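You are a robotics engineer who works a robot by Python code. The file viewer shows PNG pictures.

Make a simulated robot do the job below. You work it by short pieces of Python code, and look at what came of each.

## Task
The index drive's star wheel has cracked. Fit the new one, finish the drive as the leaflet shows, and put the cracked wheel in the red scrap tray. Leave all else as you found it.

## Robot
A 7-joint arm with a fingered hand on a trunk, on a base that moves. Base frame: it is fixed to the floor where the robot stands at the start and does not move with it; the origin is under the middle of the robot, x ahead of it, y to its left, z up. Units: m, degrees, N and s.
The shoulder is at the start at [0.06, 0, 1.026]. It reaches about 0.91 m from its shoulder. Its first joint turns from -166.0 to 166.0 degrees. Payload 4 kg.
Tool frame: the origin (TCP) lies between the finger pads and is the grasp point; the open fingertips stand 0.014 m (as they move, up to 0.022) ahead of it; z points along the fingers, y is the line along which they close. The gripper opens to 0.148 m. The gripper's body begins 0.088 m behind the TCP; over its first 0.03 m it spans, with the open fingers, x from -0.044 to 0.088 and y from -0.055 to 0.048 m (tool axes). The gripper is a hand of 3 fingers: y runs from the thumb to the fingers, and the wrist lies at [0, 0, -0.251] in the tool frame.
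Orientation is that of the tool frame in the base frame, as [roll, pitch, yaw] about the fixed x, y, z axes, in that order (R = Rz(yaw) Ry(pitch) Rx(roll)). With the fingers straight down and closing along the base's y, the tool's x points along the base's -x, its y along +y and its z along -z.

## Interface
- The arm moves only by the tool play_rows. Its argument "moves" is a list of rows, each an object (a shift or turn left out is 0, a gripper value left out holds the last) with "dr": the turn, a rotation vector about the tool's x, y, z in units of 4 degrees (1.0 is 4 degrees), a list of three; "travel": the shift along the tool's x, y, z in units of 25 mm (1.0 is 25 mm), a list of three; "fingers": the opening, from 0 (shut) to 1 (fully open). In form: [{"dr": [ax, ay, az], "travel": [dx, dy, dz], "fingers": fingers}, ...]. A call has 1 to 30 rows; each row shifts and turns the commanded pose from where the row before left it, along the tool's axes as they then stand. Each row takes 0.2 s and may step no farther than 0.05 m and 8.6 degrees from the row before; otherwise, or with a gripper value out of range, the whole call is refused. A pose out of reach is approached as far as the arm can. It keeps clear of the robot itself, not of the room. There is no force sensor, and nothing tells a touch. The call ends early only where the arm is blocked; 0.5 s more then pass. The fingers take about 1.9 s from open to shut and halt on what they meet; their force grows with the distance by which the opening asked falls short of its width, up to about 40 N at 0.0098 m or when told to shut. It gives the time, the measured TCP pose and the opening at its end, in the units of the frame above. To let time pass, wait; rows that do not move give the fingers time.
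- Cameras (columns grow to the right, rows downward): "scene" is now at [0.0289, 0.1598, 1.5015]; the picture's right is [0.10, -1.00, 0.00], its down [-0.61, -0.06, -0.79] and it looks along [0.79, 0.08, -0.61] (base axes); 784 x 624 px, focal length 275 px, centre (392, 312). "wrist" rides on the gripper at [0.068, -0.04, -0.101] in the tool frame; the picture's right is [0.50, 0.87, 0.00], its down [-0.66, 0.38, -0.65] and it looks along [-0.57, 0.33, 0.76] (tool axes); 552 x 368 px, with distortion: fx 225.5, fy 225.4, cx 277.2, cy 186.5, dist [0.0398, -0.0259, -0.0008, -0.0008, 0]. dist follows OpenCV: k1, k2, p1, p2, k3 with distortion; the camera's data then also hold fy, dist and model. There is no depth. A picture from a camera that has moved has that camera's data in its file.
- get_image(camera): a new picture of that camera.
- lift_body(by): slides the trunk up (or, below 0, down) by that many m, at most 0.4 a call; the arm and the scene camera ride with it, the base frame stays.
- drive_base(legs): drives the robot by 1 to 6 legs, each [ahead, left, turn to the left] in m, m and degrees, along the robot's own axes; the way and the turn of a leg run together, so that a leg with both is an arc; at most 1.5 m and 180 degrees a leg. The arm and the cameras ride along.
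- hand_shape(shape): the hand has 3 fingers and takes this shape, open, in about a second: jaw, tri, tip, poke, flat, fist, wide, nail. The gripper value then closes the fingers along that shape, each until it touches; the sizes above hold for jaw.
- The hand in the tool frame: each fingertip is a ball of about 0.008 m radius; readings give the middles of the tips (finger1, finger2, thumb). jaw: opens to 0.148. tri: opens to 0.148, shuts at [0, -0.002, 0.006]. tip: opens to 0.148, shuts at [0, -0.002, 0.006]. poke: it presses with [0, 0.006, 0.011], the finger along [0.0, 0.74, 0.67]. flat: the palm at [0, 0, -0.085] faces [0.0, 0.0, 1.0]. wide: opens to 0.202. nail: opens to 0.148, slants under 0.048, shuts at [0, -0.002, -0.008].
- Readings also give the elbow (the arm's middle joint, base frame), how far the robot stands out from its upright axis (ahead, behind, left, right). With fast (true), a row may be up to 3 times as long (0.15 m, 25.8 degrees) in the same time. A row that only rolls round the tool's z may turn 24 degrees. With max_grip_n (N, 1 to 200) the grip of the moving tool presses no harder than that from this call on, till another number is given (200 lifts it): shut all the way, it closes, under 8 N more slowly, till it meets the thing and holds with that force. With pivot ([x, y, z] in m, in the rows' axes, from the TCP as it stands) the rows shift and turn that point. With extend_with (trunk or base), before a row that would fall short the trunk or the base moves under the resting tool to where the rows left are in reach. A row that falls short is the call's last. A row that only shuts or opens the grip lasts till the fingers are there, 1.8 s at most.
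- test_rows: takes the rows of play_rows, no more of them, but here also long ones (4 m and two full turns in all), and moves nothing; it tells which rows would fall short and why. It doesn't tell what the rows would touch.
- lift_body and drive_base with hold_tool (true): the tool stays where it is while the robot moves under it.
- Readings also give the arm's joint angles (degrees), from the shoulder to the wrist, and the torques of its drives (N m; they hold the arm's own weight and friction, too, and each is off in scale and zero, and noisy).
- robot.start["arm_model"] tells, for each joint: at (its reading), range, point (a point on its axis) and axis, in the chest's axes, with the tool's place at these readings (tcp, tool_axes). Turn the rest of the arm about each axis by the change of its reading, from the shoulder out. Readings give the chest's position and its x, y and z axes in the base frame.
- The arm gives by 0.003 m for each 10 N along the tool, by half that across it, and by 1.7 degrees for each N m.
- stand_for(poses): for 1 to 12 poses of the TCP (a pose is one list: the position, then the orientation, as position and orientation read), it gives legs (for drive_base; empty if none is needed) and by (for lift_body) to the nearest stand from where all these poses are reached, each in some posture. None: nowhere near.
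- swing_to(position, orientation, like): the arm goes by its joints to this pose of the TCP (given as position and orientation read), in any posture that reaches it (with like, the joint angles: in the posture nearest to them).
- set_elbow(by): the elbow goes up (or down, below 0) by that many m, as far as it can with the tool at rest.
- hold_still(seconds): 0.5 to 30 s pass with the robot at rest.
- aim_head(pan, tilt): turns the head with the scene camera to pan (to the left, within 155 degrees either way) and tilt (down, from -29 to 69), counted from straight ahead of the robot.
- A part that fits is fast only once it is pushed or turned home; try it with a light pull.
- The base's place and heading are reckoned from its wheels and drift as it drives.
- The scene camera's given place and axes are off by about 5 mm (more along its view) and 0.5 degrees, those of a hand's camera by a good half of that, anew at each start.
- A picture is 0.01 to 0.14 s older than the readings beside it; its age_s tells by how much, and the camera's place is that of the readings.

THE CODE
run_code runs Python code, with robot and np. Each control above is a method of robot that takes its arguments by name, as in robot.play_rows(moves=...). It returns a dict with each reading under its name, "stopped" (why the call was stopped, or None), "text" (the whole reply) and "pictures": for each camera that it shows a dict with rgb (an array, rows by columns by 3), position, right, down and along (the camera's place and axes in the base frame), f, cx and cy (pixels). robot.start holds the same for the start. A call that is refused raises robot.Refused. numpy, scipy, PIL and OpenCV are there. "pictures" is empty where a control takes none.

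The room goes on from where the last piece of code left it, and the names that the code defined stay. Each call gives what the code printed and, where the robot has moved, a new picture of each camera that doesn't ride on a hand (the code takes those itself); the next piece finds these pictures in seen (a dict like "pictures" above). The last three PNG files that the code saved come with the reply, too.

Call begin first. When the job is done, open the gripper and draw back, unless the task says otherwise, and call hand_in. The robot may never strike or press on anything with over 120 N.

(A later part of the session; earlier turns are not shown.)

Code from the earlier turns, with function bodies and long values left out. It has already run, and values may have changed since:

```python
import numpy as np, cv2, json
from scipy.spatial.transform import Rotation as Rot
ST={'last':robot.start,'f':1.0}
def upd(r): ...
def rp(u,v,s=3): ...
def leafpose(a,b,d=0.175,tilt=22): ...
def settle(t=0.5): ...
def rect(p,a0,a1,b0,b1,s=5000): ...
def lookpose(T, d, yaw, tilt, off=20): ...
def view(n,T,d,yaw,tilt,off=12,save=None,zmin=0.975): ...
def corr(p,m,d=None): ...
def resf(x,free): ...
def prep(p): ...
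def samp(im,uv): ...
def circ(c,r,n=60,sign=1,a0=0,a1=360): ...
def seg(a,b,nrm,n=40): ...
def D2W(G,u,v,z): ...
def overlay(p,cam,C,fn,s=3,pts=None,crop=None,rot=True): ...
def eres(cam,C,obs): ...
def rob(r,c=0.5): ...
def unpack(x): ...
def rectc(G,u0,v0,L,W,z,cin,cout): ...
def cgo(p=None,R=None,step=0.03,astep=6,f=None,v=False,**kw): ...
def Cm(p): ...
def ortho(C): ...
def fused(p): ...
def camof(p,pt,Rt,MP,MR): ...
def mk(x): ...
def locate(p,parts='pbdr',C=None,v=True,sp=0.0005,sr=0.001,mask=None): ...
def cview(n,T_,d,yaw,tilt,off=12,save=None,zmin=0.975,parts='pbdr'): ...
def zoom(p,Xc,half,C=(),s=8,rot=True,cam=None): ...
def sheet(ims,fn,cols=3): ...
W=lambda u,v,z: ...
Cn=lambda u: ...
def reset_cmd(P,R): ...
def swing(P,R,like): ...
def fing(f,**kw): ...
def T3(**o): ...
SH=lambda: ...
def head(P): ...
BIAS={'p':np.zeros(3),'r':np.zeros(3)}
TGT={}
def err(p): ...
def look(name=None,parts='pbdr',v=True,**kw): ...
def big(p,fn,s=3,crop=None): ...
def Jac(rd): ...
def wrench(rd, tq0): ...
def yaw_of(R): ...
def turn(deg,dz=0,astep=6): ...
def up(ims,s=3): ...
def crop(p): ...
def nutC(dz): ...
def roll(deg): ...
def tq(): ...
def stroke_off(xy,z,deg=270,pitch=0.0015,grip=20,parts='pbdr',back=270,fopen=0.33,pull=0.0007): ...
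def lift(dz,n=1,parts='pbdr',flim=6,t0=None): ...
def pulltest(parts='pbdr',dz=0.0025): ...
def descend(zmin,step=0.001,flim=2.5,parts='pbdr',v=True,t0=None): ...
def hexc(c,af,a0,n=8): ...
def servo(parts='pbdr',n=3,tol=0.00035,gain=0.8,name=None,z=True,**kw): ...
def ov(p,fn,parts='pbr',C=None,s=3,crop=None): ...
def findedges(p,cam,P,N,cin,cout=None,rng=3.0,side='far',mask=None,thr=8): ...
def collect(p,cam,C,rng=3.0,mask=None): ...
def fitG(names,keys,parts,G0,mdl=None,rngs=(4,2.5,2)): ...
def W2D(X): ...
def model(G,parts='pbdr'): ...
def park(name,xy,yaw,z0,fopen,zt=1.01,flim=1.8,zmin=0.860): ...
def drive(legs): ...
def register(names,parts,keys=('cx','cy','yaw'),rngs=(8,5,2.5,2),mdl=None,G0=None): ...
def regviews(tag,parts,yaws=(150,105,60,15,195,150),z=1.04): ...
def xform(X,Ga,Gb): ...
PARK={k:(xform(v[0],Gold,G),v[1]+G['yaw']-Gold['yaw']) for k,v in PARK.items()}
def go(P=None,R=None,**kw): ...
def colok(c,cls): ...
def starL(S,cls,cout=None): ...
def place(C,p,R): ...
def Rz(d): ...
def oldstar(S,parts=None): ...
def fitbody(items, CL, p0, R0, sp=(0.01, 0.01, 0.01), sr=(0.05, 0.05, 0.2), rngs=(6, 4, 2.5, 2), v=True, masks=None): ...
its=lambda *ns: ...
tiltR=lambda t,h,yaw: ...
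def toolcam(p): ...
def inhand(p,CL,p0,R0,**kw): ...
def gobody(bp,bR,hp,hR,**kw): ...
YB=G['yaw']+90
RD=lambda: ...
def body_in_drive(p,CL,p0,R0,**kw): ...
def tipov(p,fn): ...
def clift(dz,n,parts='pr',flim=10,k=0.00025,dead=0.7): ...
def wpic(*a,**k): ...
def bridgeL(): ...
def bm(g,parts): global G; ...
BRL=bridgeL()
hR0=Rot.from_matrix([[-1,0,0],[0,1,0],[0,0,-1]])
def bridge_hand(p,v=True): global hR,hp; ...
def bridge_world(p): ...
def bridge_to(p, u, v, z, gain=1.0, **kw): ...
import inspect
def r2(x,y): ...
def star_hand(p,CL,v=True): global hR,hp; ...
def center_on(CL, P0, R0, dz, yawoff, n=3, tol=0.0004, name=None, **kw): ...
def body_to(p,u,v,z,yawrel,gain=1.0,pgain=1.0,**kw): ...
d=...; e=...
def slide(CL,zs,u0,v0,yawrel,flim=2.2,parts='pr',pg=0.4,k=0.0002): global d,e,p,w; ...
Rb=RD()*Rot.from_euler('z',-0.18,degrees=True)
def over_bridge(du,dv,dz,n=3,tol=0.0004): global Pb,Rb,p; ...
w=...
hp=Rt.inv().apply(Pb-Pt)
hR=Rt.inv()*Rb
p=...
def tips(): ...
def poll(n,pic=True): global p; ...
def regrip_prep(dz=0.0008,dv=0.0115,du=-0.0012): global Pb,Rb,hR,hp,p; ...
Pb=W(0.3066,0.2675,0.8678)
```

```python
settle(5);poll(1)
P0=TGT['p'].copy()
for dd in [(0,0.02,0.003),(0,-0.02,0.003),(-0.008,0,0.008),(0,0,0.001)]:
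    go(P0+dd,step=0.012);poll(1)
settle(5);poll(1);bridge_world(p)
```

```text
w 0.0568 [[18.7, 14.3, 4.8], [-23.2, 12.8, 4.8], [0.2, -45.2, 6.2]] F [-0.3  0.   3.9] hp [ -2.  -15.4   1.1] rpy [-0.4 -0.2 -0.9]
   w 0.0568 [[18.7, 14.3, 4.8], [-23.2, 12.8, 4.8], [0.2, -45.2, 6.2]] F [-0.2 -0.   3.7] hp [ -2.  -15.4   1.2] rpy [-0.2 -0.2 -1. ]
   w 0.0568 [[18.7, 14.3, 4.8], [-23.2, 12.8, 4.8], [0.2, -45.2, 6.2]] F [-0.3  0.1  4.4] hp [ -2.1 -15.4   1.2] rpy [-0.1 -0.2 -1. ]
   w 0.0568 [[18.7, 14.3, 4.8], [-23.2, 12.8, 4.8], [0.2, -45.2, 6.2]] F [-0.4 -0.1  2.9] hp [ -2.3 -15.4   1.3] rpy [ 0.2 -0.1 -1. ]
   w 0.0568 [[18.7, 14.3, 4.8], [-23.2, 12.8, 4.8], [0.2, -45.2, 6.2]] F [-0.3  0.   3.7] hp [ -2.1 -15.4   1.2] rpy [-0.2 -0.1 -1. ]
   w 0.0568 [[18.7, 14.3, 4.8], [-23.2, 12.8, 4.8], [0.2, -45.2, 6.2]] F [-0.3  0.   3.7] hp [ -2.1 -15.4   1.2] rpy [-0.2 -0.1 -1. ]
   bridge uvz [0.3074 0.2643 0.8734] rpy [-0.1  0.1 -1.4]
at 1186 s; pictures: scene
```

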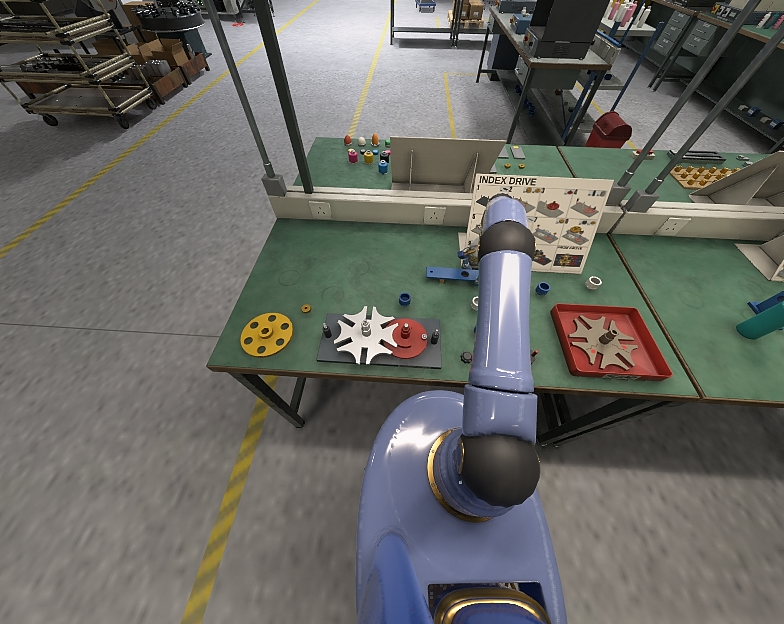

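```python
go([P0[0]-0.008,P0[1],0.895],step=0.007)
go(W(0.0,0.265,0.895),step=0.014);poll(1)
if hp[2]<0.0025:
    go(W(0.0,0.25,0.985),step=0.012);poll(1)
if hp[2]<0.0025:
    BIAS['p']=np.array([-0.0005,0.0,0.0]);
    go(W(0.0,0.03,0.985),step=0.014)
    p=look('br1','pr',v=False);bridge_hand(p);bridge_world(p)
    bridge_to(p,0,0,0.975,step=0.006)
    p=look('br2','pr',v=False);bridge_hand(p);bridge_world(p)
big(p,'a.png',3)
```

```text
w 0.0568 [[18.7, 14.3, 4.8], [-23.2, 12.8, 4.8], [0.2, -45.2, 6.2]] F [-0.3 -0.1  4.5] hp [ -2.3 -15.3   1.5] rpy [ 0.3  0.  -1. ]
   w 0.0568 [[18.7, 14.3, 4.8], [-23.0, 12.8, 4.7], [0.2, -45.2, 6.2]] F [-0.1  0.   3.2] hp [ -1.9 -15.6   1. ] rpy [ 1.1  0.2 -0.8]
   bridge in hand mm [ -2.45 -15.26   1.9 ] roll,pitch,yaw [ 0.78  0.1  -0.96] n 174 tips [[18.7, 14.3, 4.8], [-23.0, 12.8, 4.7], [0.2, -45.2, 6.2]]
   bridge uvz [0.0005 0.0143 0.9838] rpy [ 0.83  0.26 -1.26]
   bridge in hand mm [ -2.51 -15.3    1.93] roll,pitch,yaw [ 0.97  0.12 -0.94] n 174 tips [[18.7, 14.3, 4.8], [-23.0, 12.8, 4.7], [0.2, -45.2, 6.2]]
   bridge uvz [ 0.0003 -0.001   0.9751] rpy [ 1.29 -0.03 -0.03]
at 1200 s; pictures: scene, a.png
```

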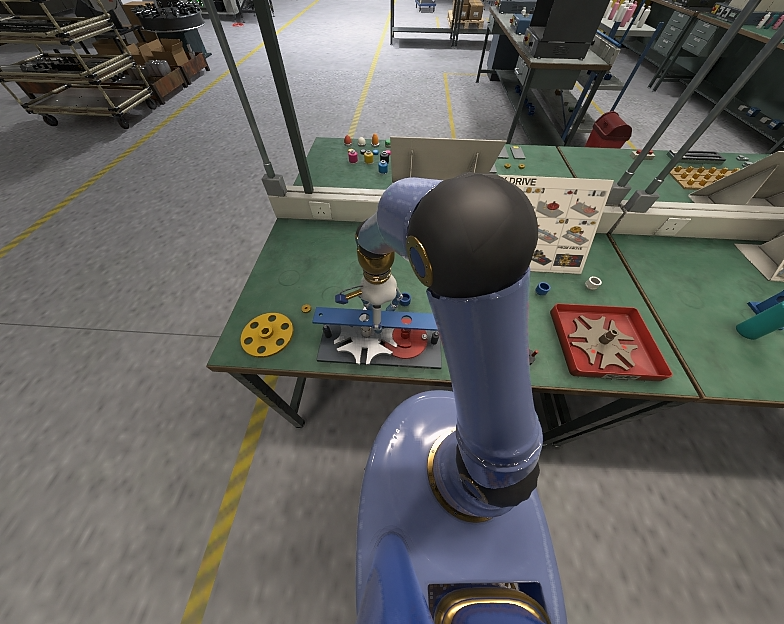

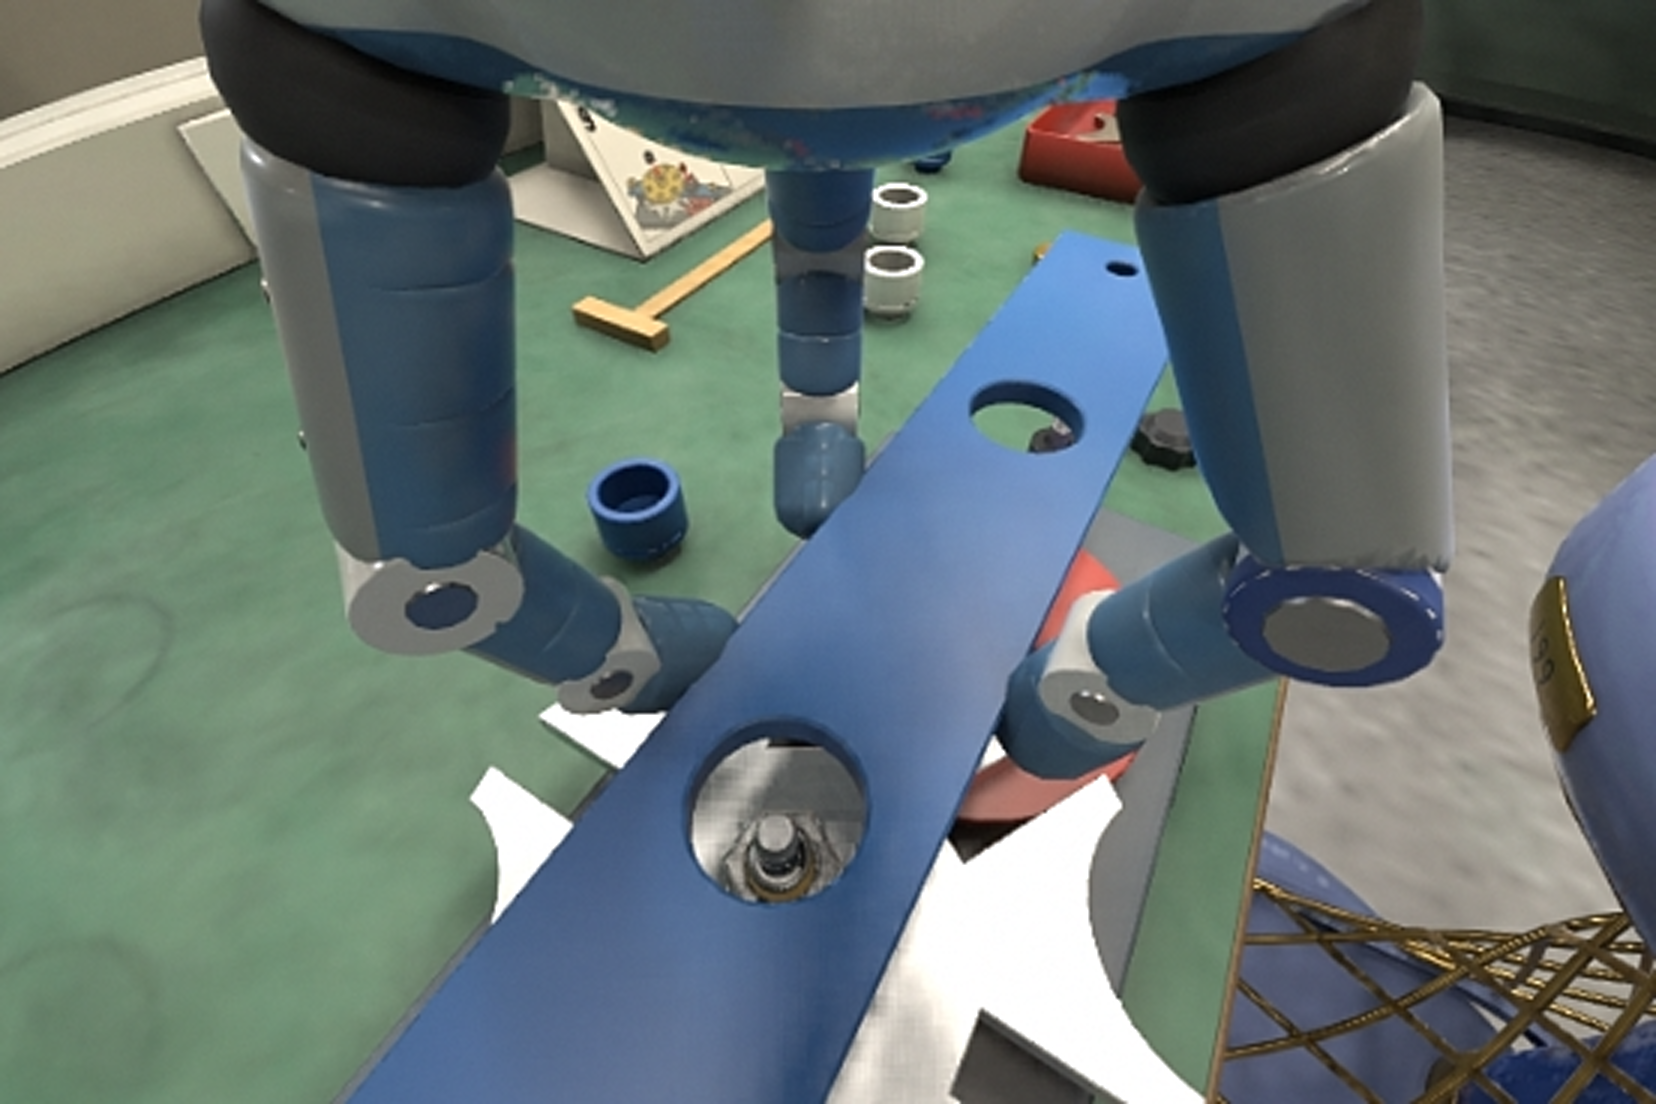

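```python
ST['t0']=tq()
def bslide(zs,flim=1.6,pg=0.7,gain=0.6,du=0.0001,dv=0.0001):
    global p,d,e,w
    for z in zs:
        Pt,Rt=p['T'];d=W2D(Pt+Rt.apply(hp))
        bridge_to(p,d[0]+(du-d[0])*pg,d[1]+(dv-d[1])*pg,z,gain=gain,step=0.005)
        p=look('bs','pr',v=False);bridge_hand(p,v=False);d,e=bridge_world(p);w=wrench(ST['last'],ST['t0'])
        print('      F',w.round(2),'hp',(hp*1e3).round(1),'nobs',sum(len(o[1]) for o in p['obs']))
        if w[2]<-flim: print('contact');return False
    return True
ok=bslide([0.960,0.948,0.941,0.938])
big(p,'a.png',3)
```

```text
bridge uvz [-0.      0.0003  0.9594] rpy [ 0.97 -0.04 -0.03]
      F [-0.21 -0.1   0.99  0.02] hp [ -2.5 -15.3   1.9] nobs 61
   bridge uvz [-0.0005  0.0004  0.9487] rpy [ 0.45 -0.09 -0.06]
      F [-0.26 -0.24  1.28 -0.01] hp [ -1.9 -15.3   1.5] nobs 69
   bridge uvz [0.0006 0.0001 0.9408] rpy [0.27 0.56 0.34]
      F [-0.58 -0.15  1.25 -0.01] hp [ -1.6 -15.8   0.6] nobs 68
   bridge uvz [ 0.0005 -0.0006  0.9378] rpy [ 0.26 -0.04  0.2 ]
      F [-0.58 -0.12  1.69  0.03] hp [ -1.6 -15.9   0.5] nobs 68
at 1206 s; pictures: scene, a.png
```

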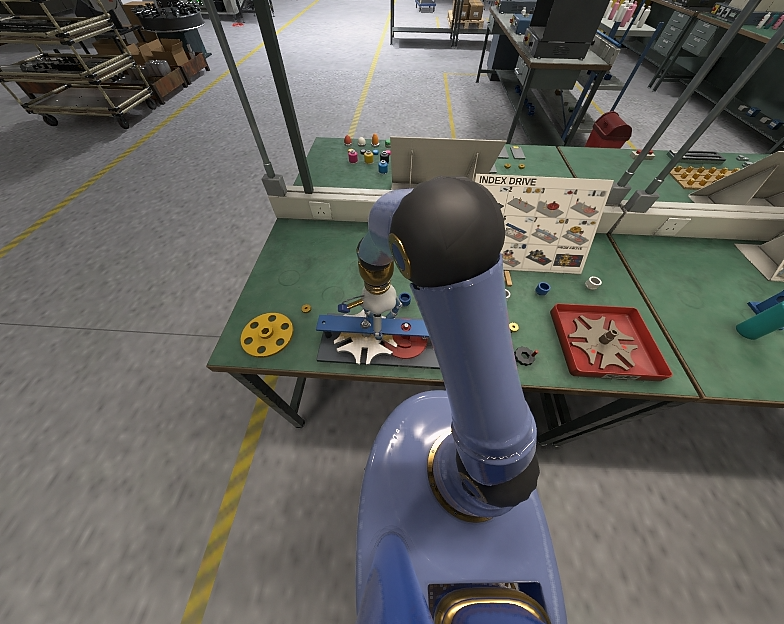

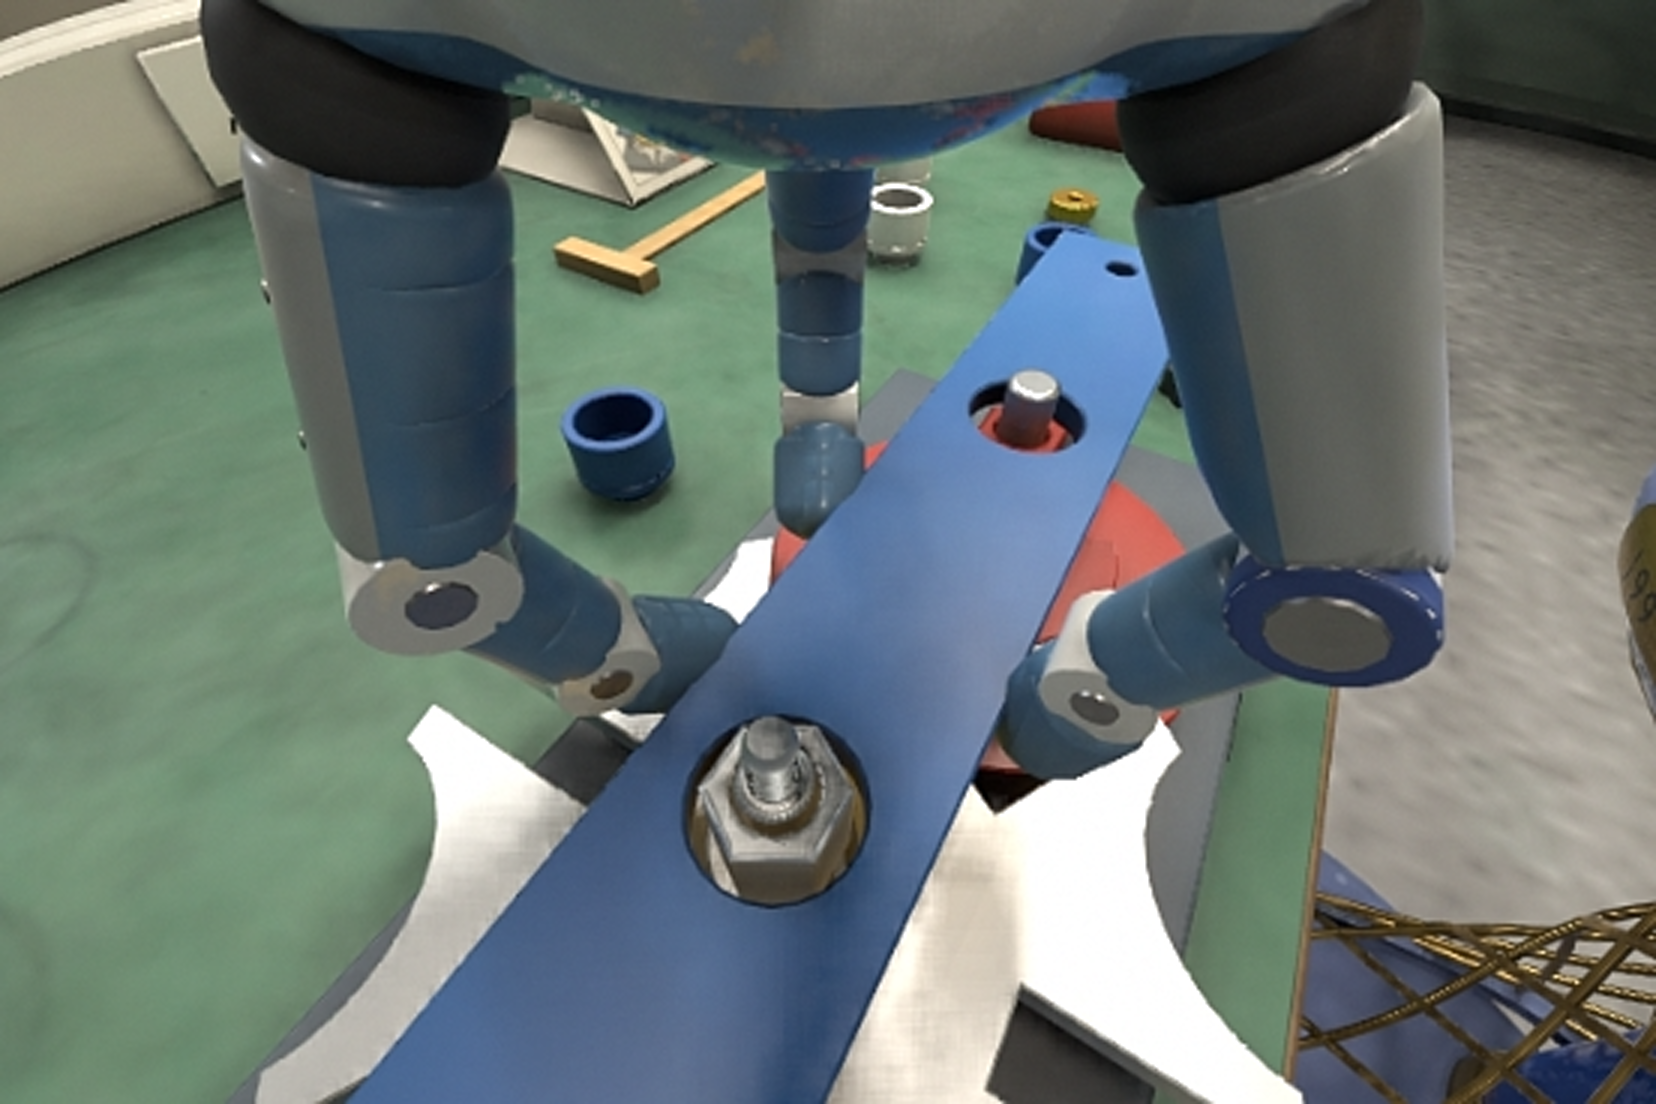

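```python
HPB=np.array([-0.00235,-0.01535,0.0017]);HRB=hR0*Rot.from_euler('xyz',[0.9,0.12,-0.94],degrees=True)
def bslide2(zs,flim=1.6,pg=0.7,gain=0.6,du=0.0001,dv=0.0001):
    global p,d,e,w,hp,hR
    for z in zs:
        hp,hR=HPB.copy(),HRB
        Pt,Rt=p['T'];d=W2D(Pt+Rt.apply(hp))
        bridge_to(p,d[0]+(du-d[0])*pg,d[1]+(dv-d[1])*pg,z,gain=gain,step=0.003)
        p=look('bs','pr',v=False);d,e=bridge_world(p);w=wrench(ST['last'],ST['t0']);bridge_hand(p,v=False)
        print('      F',w.round(2),'hp',(hp*1e3).round(1),(hR0.inv()*hR).as_euler('xyz',degrees=True).round(2))
        if w[2]<-flim: print('contact');return False
    return True
hp,hR=HPB.copy(),HRB;bridge_world(p)
ST['t0']=tq()
ok=bslide2([0.9368,0.9355,0.934,0.9325,0.930])
big(p,'a.png',3)
```

```text
bridge uvz [ 0.0013 -0.0001  0.9366] rpy [ 1.02 -0.43  0.01]
   bridge uvz [0.0012 0.     0.9372] rpy [ 1.05 -0.42  0.01]
      F [ 0.22 -0.12 -0.89 -0.02] hp [ -1.6 -15.9   0.6] [ 0.29  0.48 -0.76]
   bridge uvz [-0.0003  0.0006  0.9358] rpy [1.02 0.05 0.06]
      F [ 0.18 -0.   -0.64 -0.03] hp [ -2.4 -15.7   1.2] [ 1.19  0.88 -0.57]
   bridge uvz [-0.0004 -0.0001  0.934 ] rpy [ 1.11 -0.01  0.03]
      F [ 0.07  0.1  -0.64 -0.04] hp [ -2.4 -15.7   1.2] [ 1.08  0.71 -0.58]
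   bridge uvz [-0.0004  0.0002  0.9336] rpy [0.99 0.02 0.04]
      F [ 0.24  1.   -0.23 -0.05] hp [ -2.6 -15.8   1.1] [ 0.86  0.8  -0.66]
   bridge uvz [-0.0001 -0.0002  0.9303] rpy [ 1.15  0.14 -0.01]
      F [-0.93  0.55 -1.14 -0.05] hp [ -2.6 -15.8   1.1] [ 1.14  0.79 -0.65]
at 1211 s; pictures: scene, a.png
```

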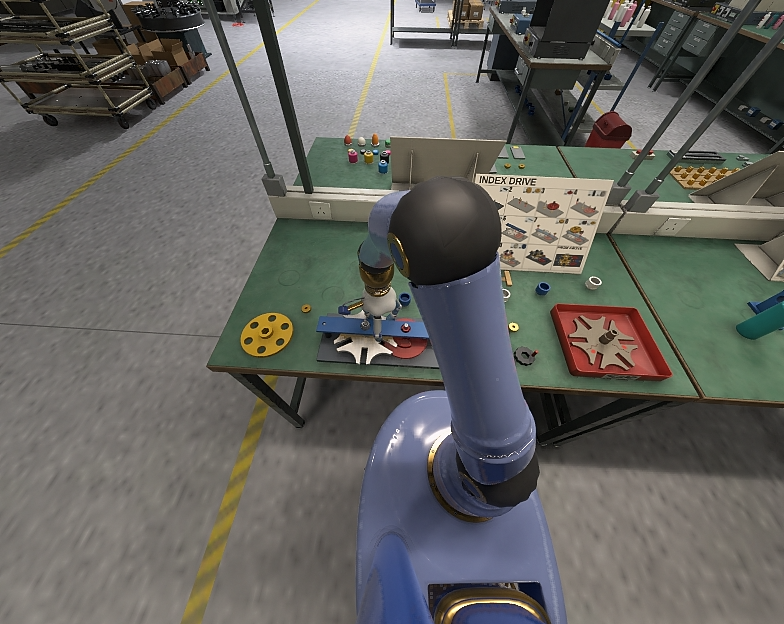

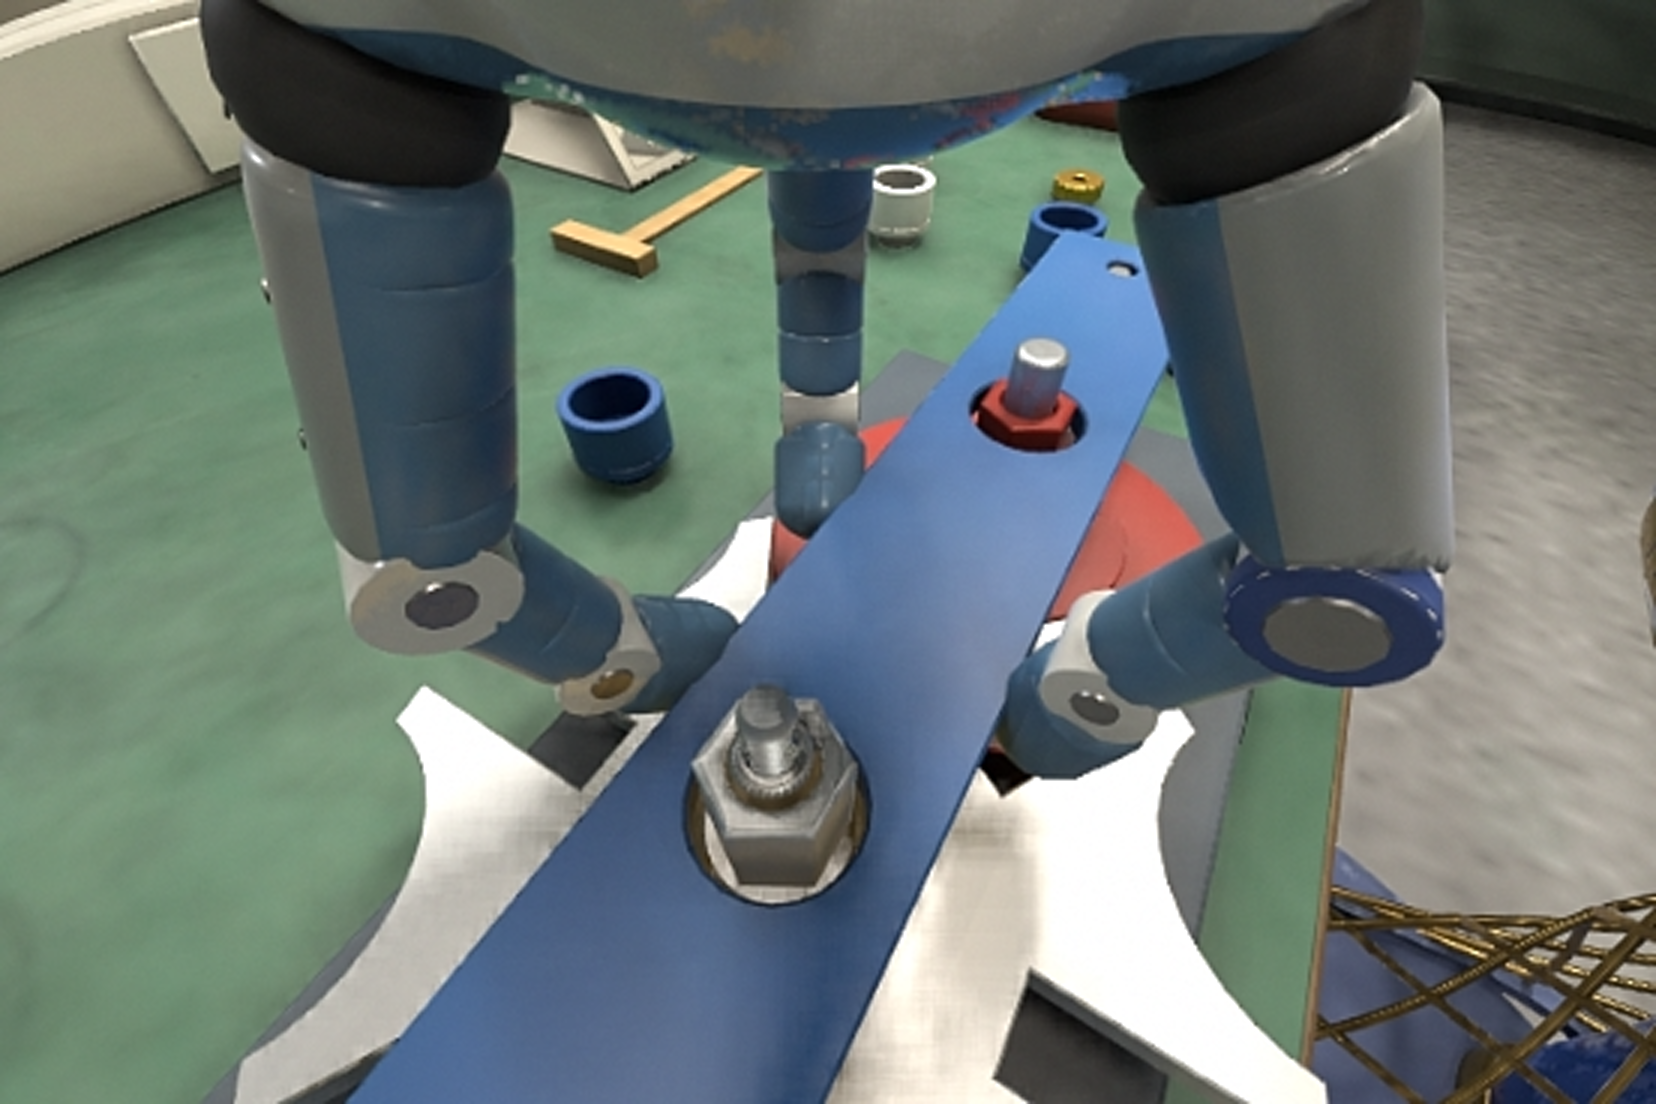

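```python
ok=bslide2([0.927,0.924,0.921,0.918,0.9155,0.9135,0.912,0.911],flim=3.0,pg=0.4,gain=0.3)
big(p,'a.png',3)
```

```text
bridge uvz [-0.0002  0.0004  0.9266] rpy [ 1.13  0.08 -0.09]
      F [-0.02  0.66  0.14 -0.02] hp [ -3.2 -15.9   1.5] [ 1.88  0.91 -0.67]
   bridge uvz [0.0009 0.0004 0.9241] rpy [ 1.13  0.09 -0.05]
      F [-0.07 -0.06 -0.44 -0.05] hp [ -2.9 -15.9   1.4] [ 1.71  0.91 -0.68]
   bridge uvz [ 0.0005 -0.0002  0.9206] rpy [ 1.06 -0.   -0.01]
      F [-0.27  0.16 -0.65 -0.06] hp [ -2.3 -15.9   1.1] [ 1.02  0.73 -0.69]
   bridge uvz [-0.0005  0.0011  0.9187] rpy [ 1.07  0.05 -0.06]
      F [-0.08  0.48 -1.52 -0.04] hp [ -1.8 -15.9   0.7] [ 0.62  0.45 -0.73]
   bridge uvz [0.0001 0.0005 0.9151] rpy [ 1.11  0.05 -0.08]
      F [-1.72  1.32 -0.88 -0.05] hp [ -1.9 -15.8   0.9] [ 0.74  0.64 -0.77]
   bridge uvz [-0.0001 -0.0001  0.9143] rpy [ 1.1   0.08 -0.  ]
      F [-2.15  1.12 -1.05 -0.06] hp [ -2.2 -15.8   1. ] [ 0.95  0.84 -0.73]
   bridge uvz [-0.0008  0.0002  0.9127] rpy [ 1.05  0.07 -0.04]
      F [-2.35  1.41 -1.64 -0.07] hp [ -1.6 -15.8   0.6] [ 0.31  0.23 -0.83]
   bridge uvz [-0.0007  0.0001  0.9121] rpy [ 0.95  0.08 -0.04]
      F [-2.41  1.49 -5.7  -0.03] hp [ -1.3 -15.8   0. ] [-0.3   0.19 -0.84]
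contact
at 1219 s; pictures: scene, a.png
```

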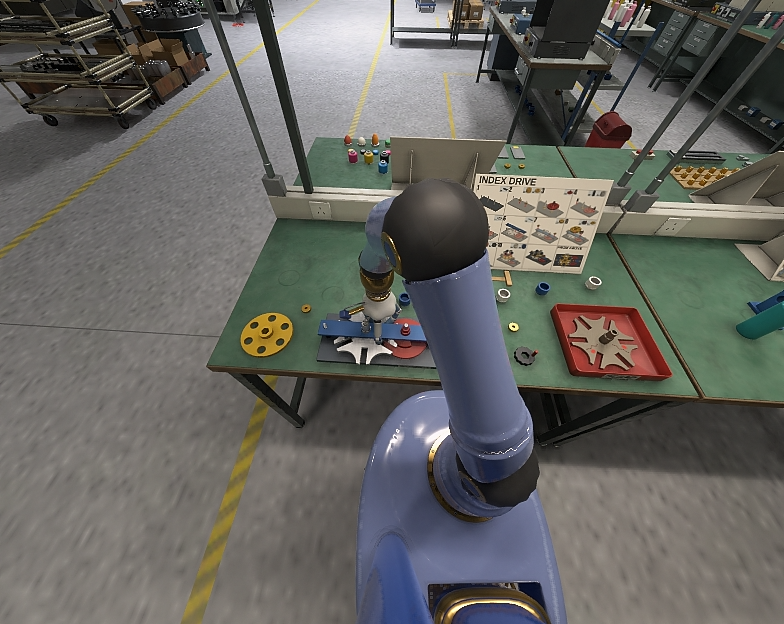

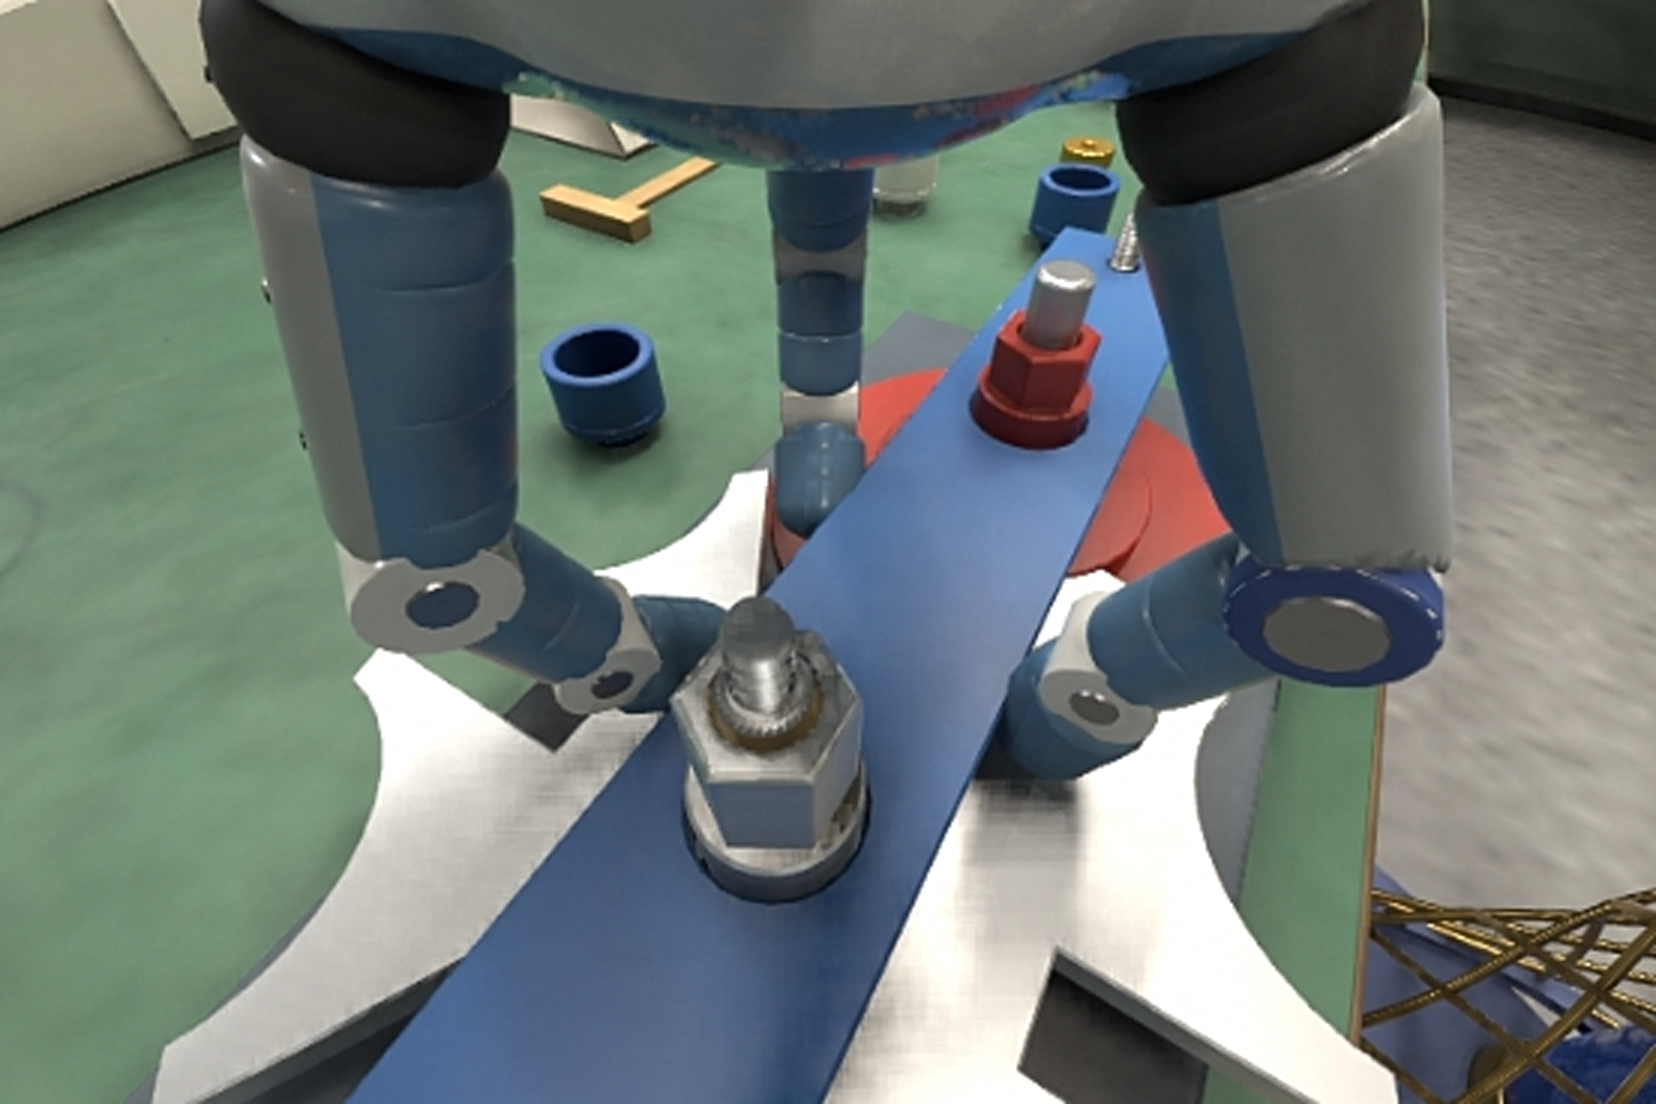

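```python
go(TGT['p']+[0,0,0.0004])
fing(0.6,max_grip_n=30);p=look('br_rel','pr',v=False)
go(TGT['p']+[0,0,0.06],step=0.012)
go([*W(0,0,0)[:2],1.02],YB+60,step=0.03,astep=8)
upd(robot.hand_shape(shape='tri'));ST['f']=1.0
p=look('br_chk','pr');big(p,'a.png',3)
Pb,Rb=body_in_drive(p,BRL,W(0,0,0.9123),RD(),sp=(0.002,0.002,0.002),sr=(0.01,0.01,0.01))
print(PARK)
```

```text
look n 108 err mm [-0.43  1.32 -0.21] deg [ 0.02 -0.21 -0.2 ] w 0.1479 tq [-0.23, -11.14, 0.2, -5.86, -0.03, 0.01, 0.02]
  body uvz [-0.0002  0.0001  0.9119] rpy [-0.44 -0.06 -0.09] n 153
{'bn': (array([0.5307, 0.1993, 0.8659]), np.float64(94.97848861623007)), 'oc': (array([0.5232, 0.1268, 0.8645]), np.float64(115.73500454001632)), 'dl': (array([0.6121, 0.7859, 0.8726]), np.float64(149.97848861623015)), 'kn': (array([0.5335, 0.0347, 0.8653]), np.float64(130.73500454001632)), 'br': (array([0.6275, 0.0431, 0.866 ]), np.float64(109.97848861623012)), 'bl': (array([0.7014, 0.6833, 0.8668]), np.float64(129.97848861623015)), 'bridge': (array([0.8426, 0.1205, 0.8702]), Rotation.from_matrix(array([[ 0.0742,  0.9972,  0.0041],
                            [ 0.9957, -0.0744,  0.0561],
                            [ 0.0562, -0.0001, -0.9984]])), array([0.3045, 0.2662, 0.8677]), array([0.843 , 0.1205, 0.8693]))}
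at 1227 s; pictures: scene, a.png
```

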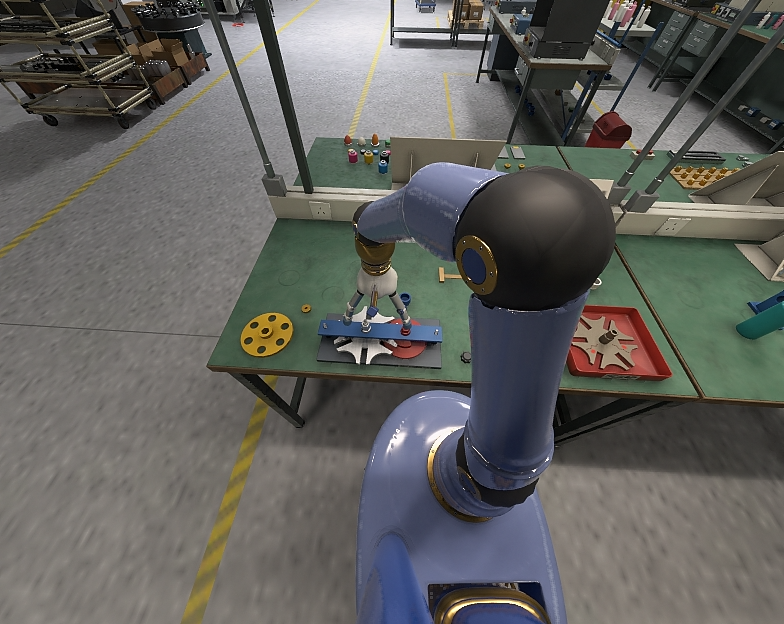

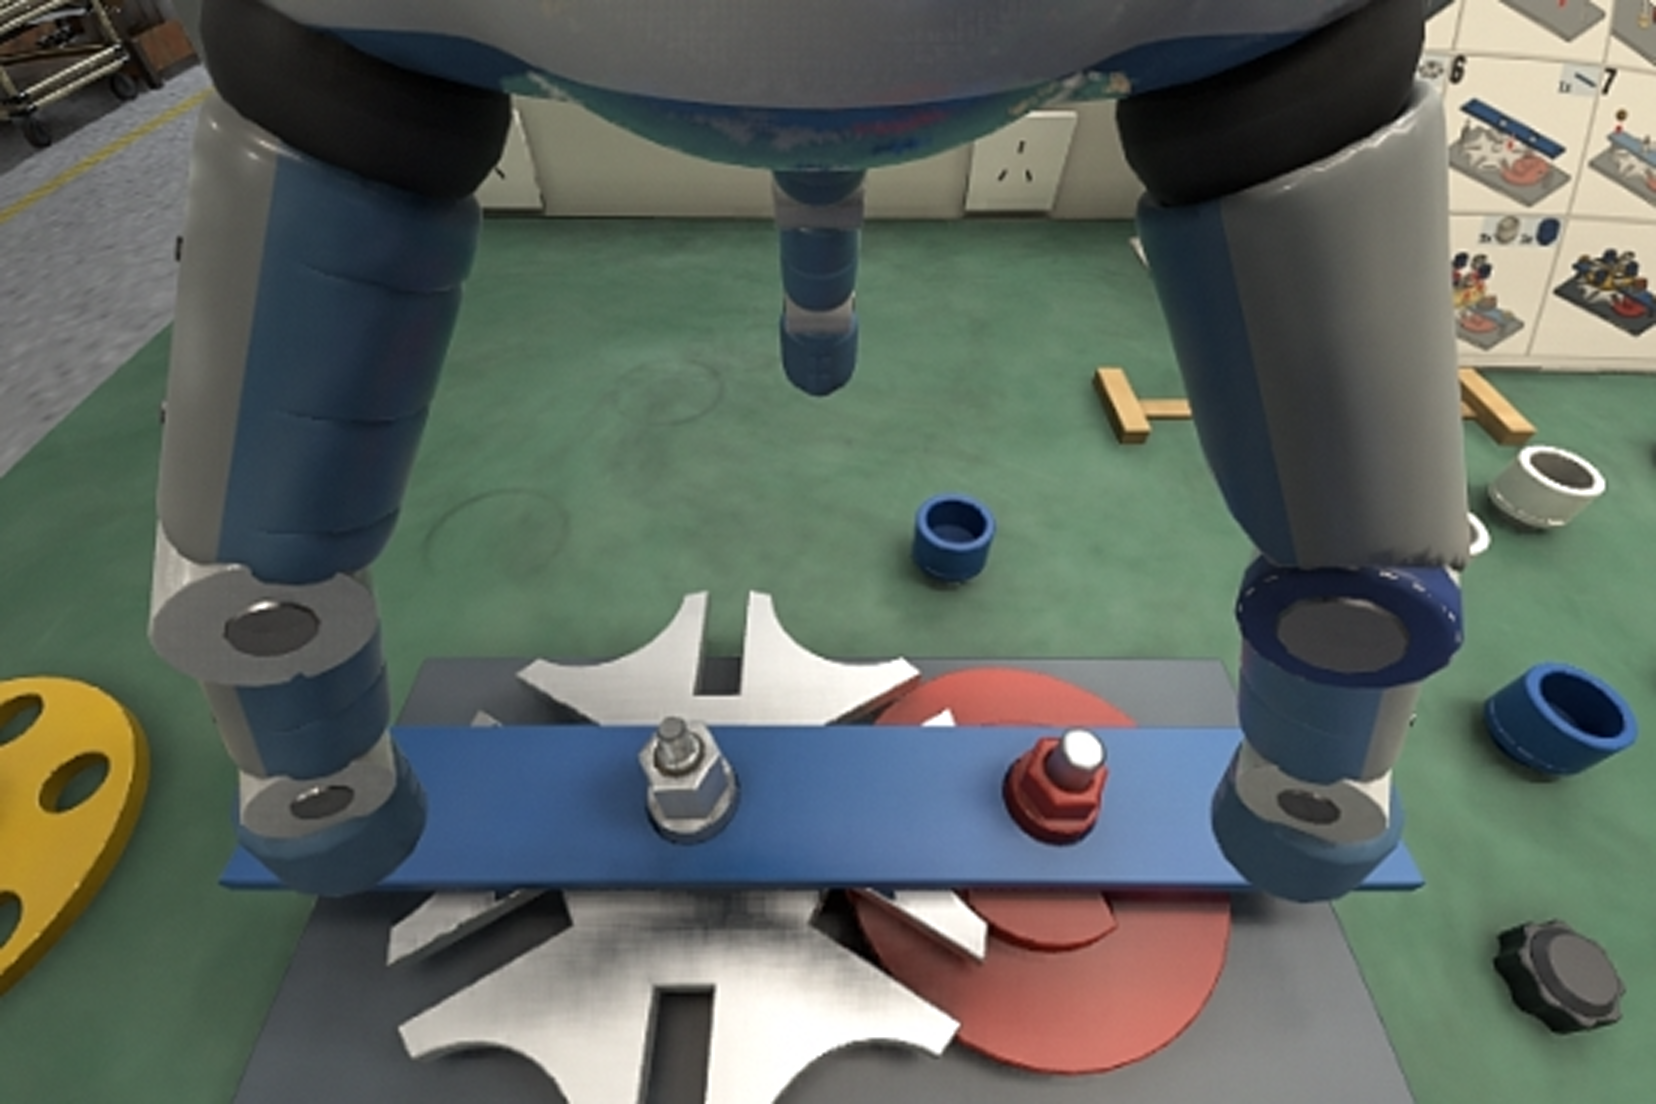

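```python
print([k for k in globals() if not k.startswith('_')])
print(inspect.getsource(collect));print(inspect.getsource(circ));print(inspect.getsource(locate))
fing(0.36,max_grip_n=20)
go([0.7014,0.6833,1.02],130,step=0.04)
go([0.7014,0.6833,0.905],130,step=0.025)
p=look('bl_over','p');big(p,'a.png',3)
```

```text
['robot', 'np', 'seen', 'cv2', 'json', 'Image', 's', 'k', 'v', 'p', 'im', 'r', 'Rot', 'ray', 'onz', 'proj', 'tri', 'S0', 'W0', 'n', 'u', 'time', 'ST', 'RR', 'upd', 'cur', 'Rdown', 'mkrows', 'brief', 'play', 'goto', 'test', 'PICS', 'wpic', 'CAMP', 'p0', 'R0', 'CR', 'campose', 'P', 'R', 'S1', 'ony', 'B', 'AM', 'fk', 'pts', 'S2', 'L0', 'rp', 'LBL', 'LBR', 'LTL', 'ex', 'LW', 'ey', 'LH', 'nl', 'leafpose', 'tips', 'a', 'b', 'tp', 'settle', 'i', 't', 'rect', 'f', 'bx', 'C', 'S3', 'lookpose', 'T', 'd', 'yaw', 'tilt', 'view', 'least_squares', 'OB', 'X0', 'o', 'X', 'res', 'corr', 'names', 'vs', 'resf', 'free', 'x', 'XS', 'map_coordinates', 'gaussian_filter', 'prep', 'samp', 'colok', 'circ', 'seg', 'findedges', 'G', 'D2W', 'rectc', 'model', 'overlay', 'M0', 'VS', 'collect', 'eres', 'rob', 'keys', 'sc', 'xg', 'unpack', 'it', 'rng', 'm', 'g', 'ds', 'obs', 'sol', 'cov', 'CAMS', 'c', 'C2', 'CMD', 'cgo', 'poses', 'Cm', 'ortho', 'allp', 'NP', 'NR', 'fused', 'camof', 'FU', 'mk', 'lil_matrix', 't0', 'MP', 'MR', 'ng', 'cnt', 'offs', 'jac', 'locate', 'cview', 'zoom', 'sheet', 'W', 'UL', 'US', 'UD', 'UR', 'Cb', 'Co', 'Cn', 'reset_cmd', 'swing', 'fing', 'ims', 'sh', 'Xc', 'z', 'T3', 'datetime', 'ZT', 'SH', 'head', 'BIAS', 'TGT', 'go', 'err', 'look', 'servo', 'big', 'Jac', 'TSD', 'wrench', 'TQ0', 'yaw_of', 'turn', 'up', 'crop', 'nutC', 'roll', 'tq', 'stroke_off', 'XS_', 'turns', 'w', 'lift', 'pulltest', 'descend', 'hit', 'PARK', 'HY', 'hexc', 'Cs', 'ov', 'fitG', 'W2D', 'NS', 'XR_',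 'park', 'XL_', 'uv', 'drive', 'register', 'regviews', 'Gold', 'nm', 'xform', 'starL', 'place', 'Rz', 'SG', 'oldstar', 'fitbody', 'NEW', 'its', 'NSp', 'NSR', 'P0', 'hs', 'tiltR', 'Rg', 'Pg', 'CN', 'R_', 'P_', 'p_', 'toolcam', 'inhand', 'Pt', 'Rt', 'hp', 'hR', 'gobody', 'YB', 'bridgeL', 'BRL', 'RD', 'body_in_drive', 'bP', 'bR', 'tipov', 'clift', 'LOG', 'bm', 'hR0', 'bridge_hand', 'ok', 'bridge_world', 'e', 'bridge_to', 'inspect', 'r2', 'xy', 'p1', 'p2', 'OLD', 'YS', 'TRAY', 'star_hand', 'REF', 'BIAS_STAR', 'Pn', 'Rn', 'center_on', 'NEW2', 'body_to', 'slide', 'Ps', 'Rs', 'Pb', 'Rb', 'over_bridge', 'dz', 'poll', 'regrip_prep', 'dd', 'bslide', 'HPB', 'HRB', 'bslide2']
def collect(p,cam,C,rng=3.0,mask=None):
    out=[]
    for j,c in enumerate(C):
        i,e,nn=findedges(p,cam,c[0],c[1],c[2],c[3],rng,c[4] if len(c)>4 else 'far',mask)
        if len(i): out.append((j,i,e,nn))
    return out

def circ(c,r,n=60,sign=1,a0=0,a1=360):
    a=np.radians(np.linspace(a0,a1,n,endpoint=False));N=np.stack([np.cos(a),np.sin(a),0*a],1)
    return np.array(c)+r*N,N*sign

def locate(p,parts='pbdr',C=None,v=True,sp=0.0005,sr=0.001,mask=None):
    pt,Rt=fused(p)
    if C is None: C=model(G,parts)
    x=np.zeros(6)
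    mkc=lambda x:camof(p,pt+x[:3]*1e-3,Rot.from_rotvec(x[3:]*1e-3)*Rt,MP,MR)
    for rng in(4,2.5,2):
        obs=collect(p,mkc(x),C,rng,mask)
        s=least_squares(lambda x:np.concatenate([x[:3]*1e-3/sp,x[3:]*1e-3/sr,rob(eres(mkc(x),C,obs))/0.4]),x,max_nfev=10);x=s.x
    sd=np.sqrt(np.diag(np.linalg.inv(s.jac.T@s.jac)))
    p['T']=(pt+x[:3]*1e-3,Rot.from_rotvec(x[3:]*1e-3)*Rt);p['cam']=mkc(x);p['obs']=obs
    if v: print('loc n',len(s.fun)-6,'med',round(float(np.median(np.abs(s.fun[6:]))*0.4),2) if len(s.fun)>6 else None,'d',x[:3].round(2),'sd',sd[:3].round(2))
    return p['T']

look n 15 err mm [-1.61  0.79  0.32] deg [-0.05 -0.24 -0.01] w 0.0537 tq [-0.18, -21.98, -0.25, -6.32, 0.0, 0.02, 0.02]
at 1233 s; pictures: scene, a.png
```

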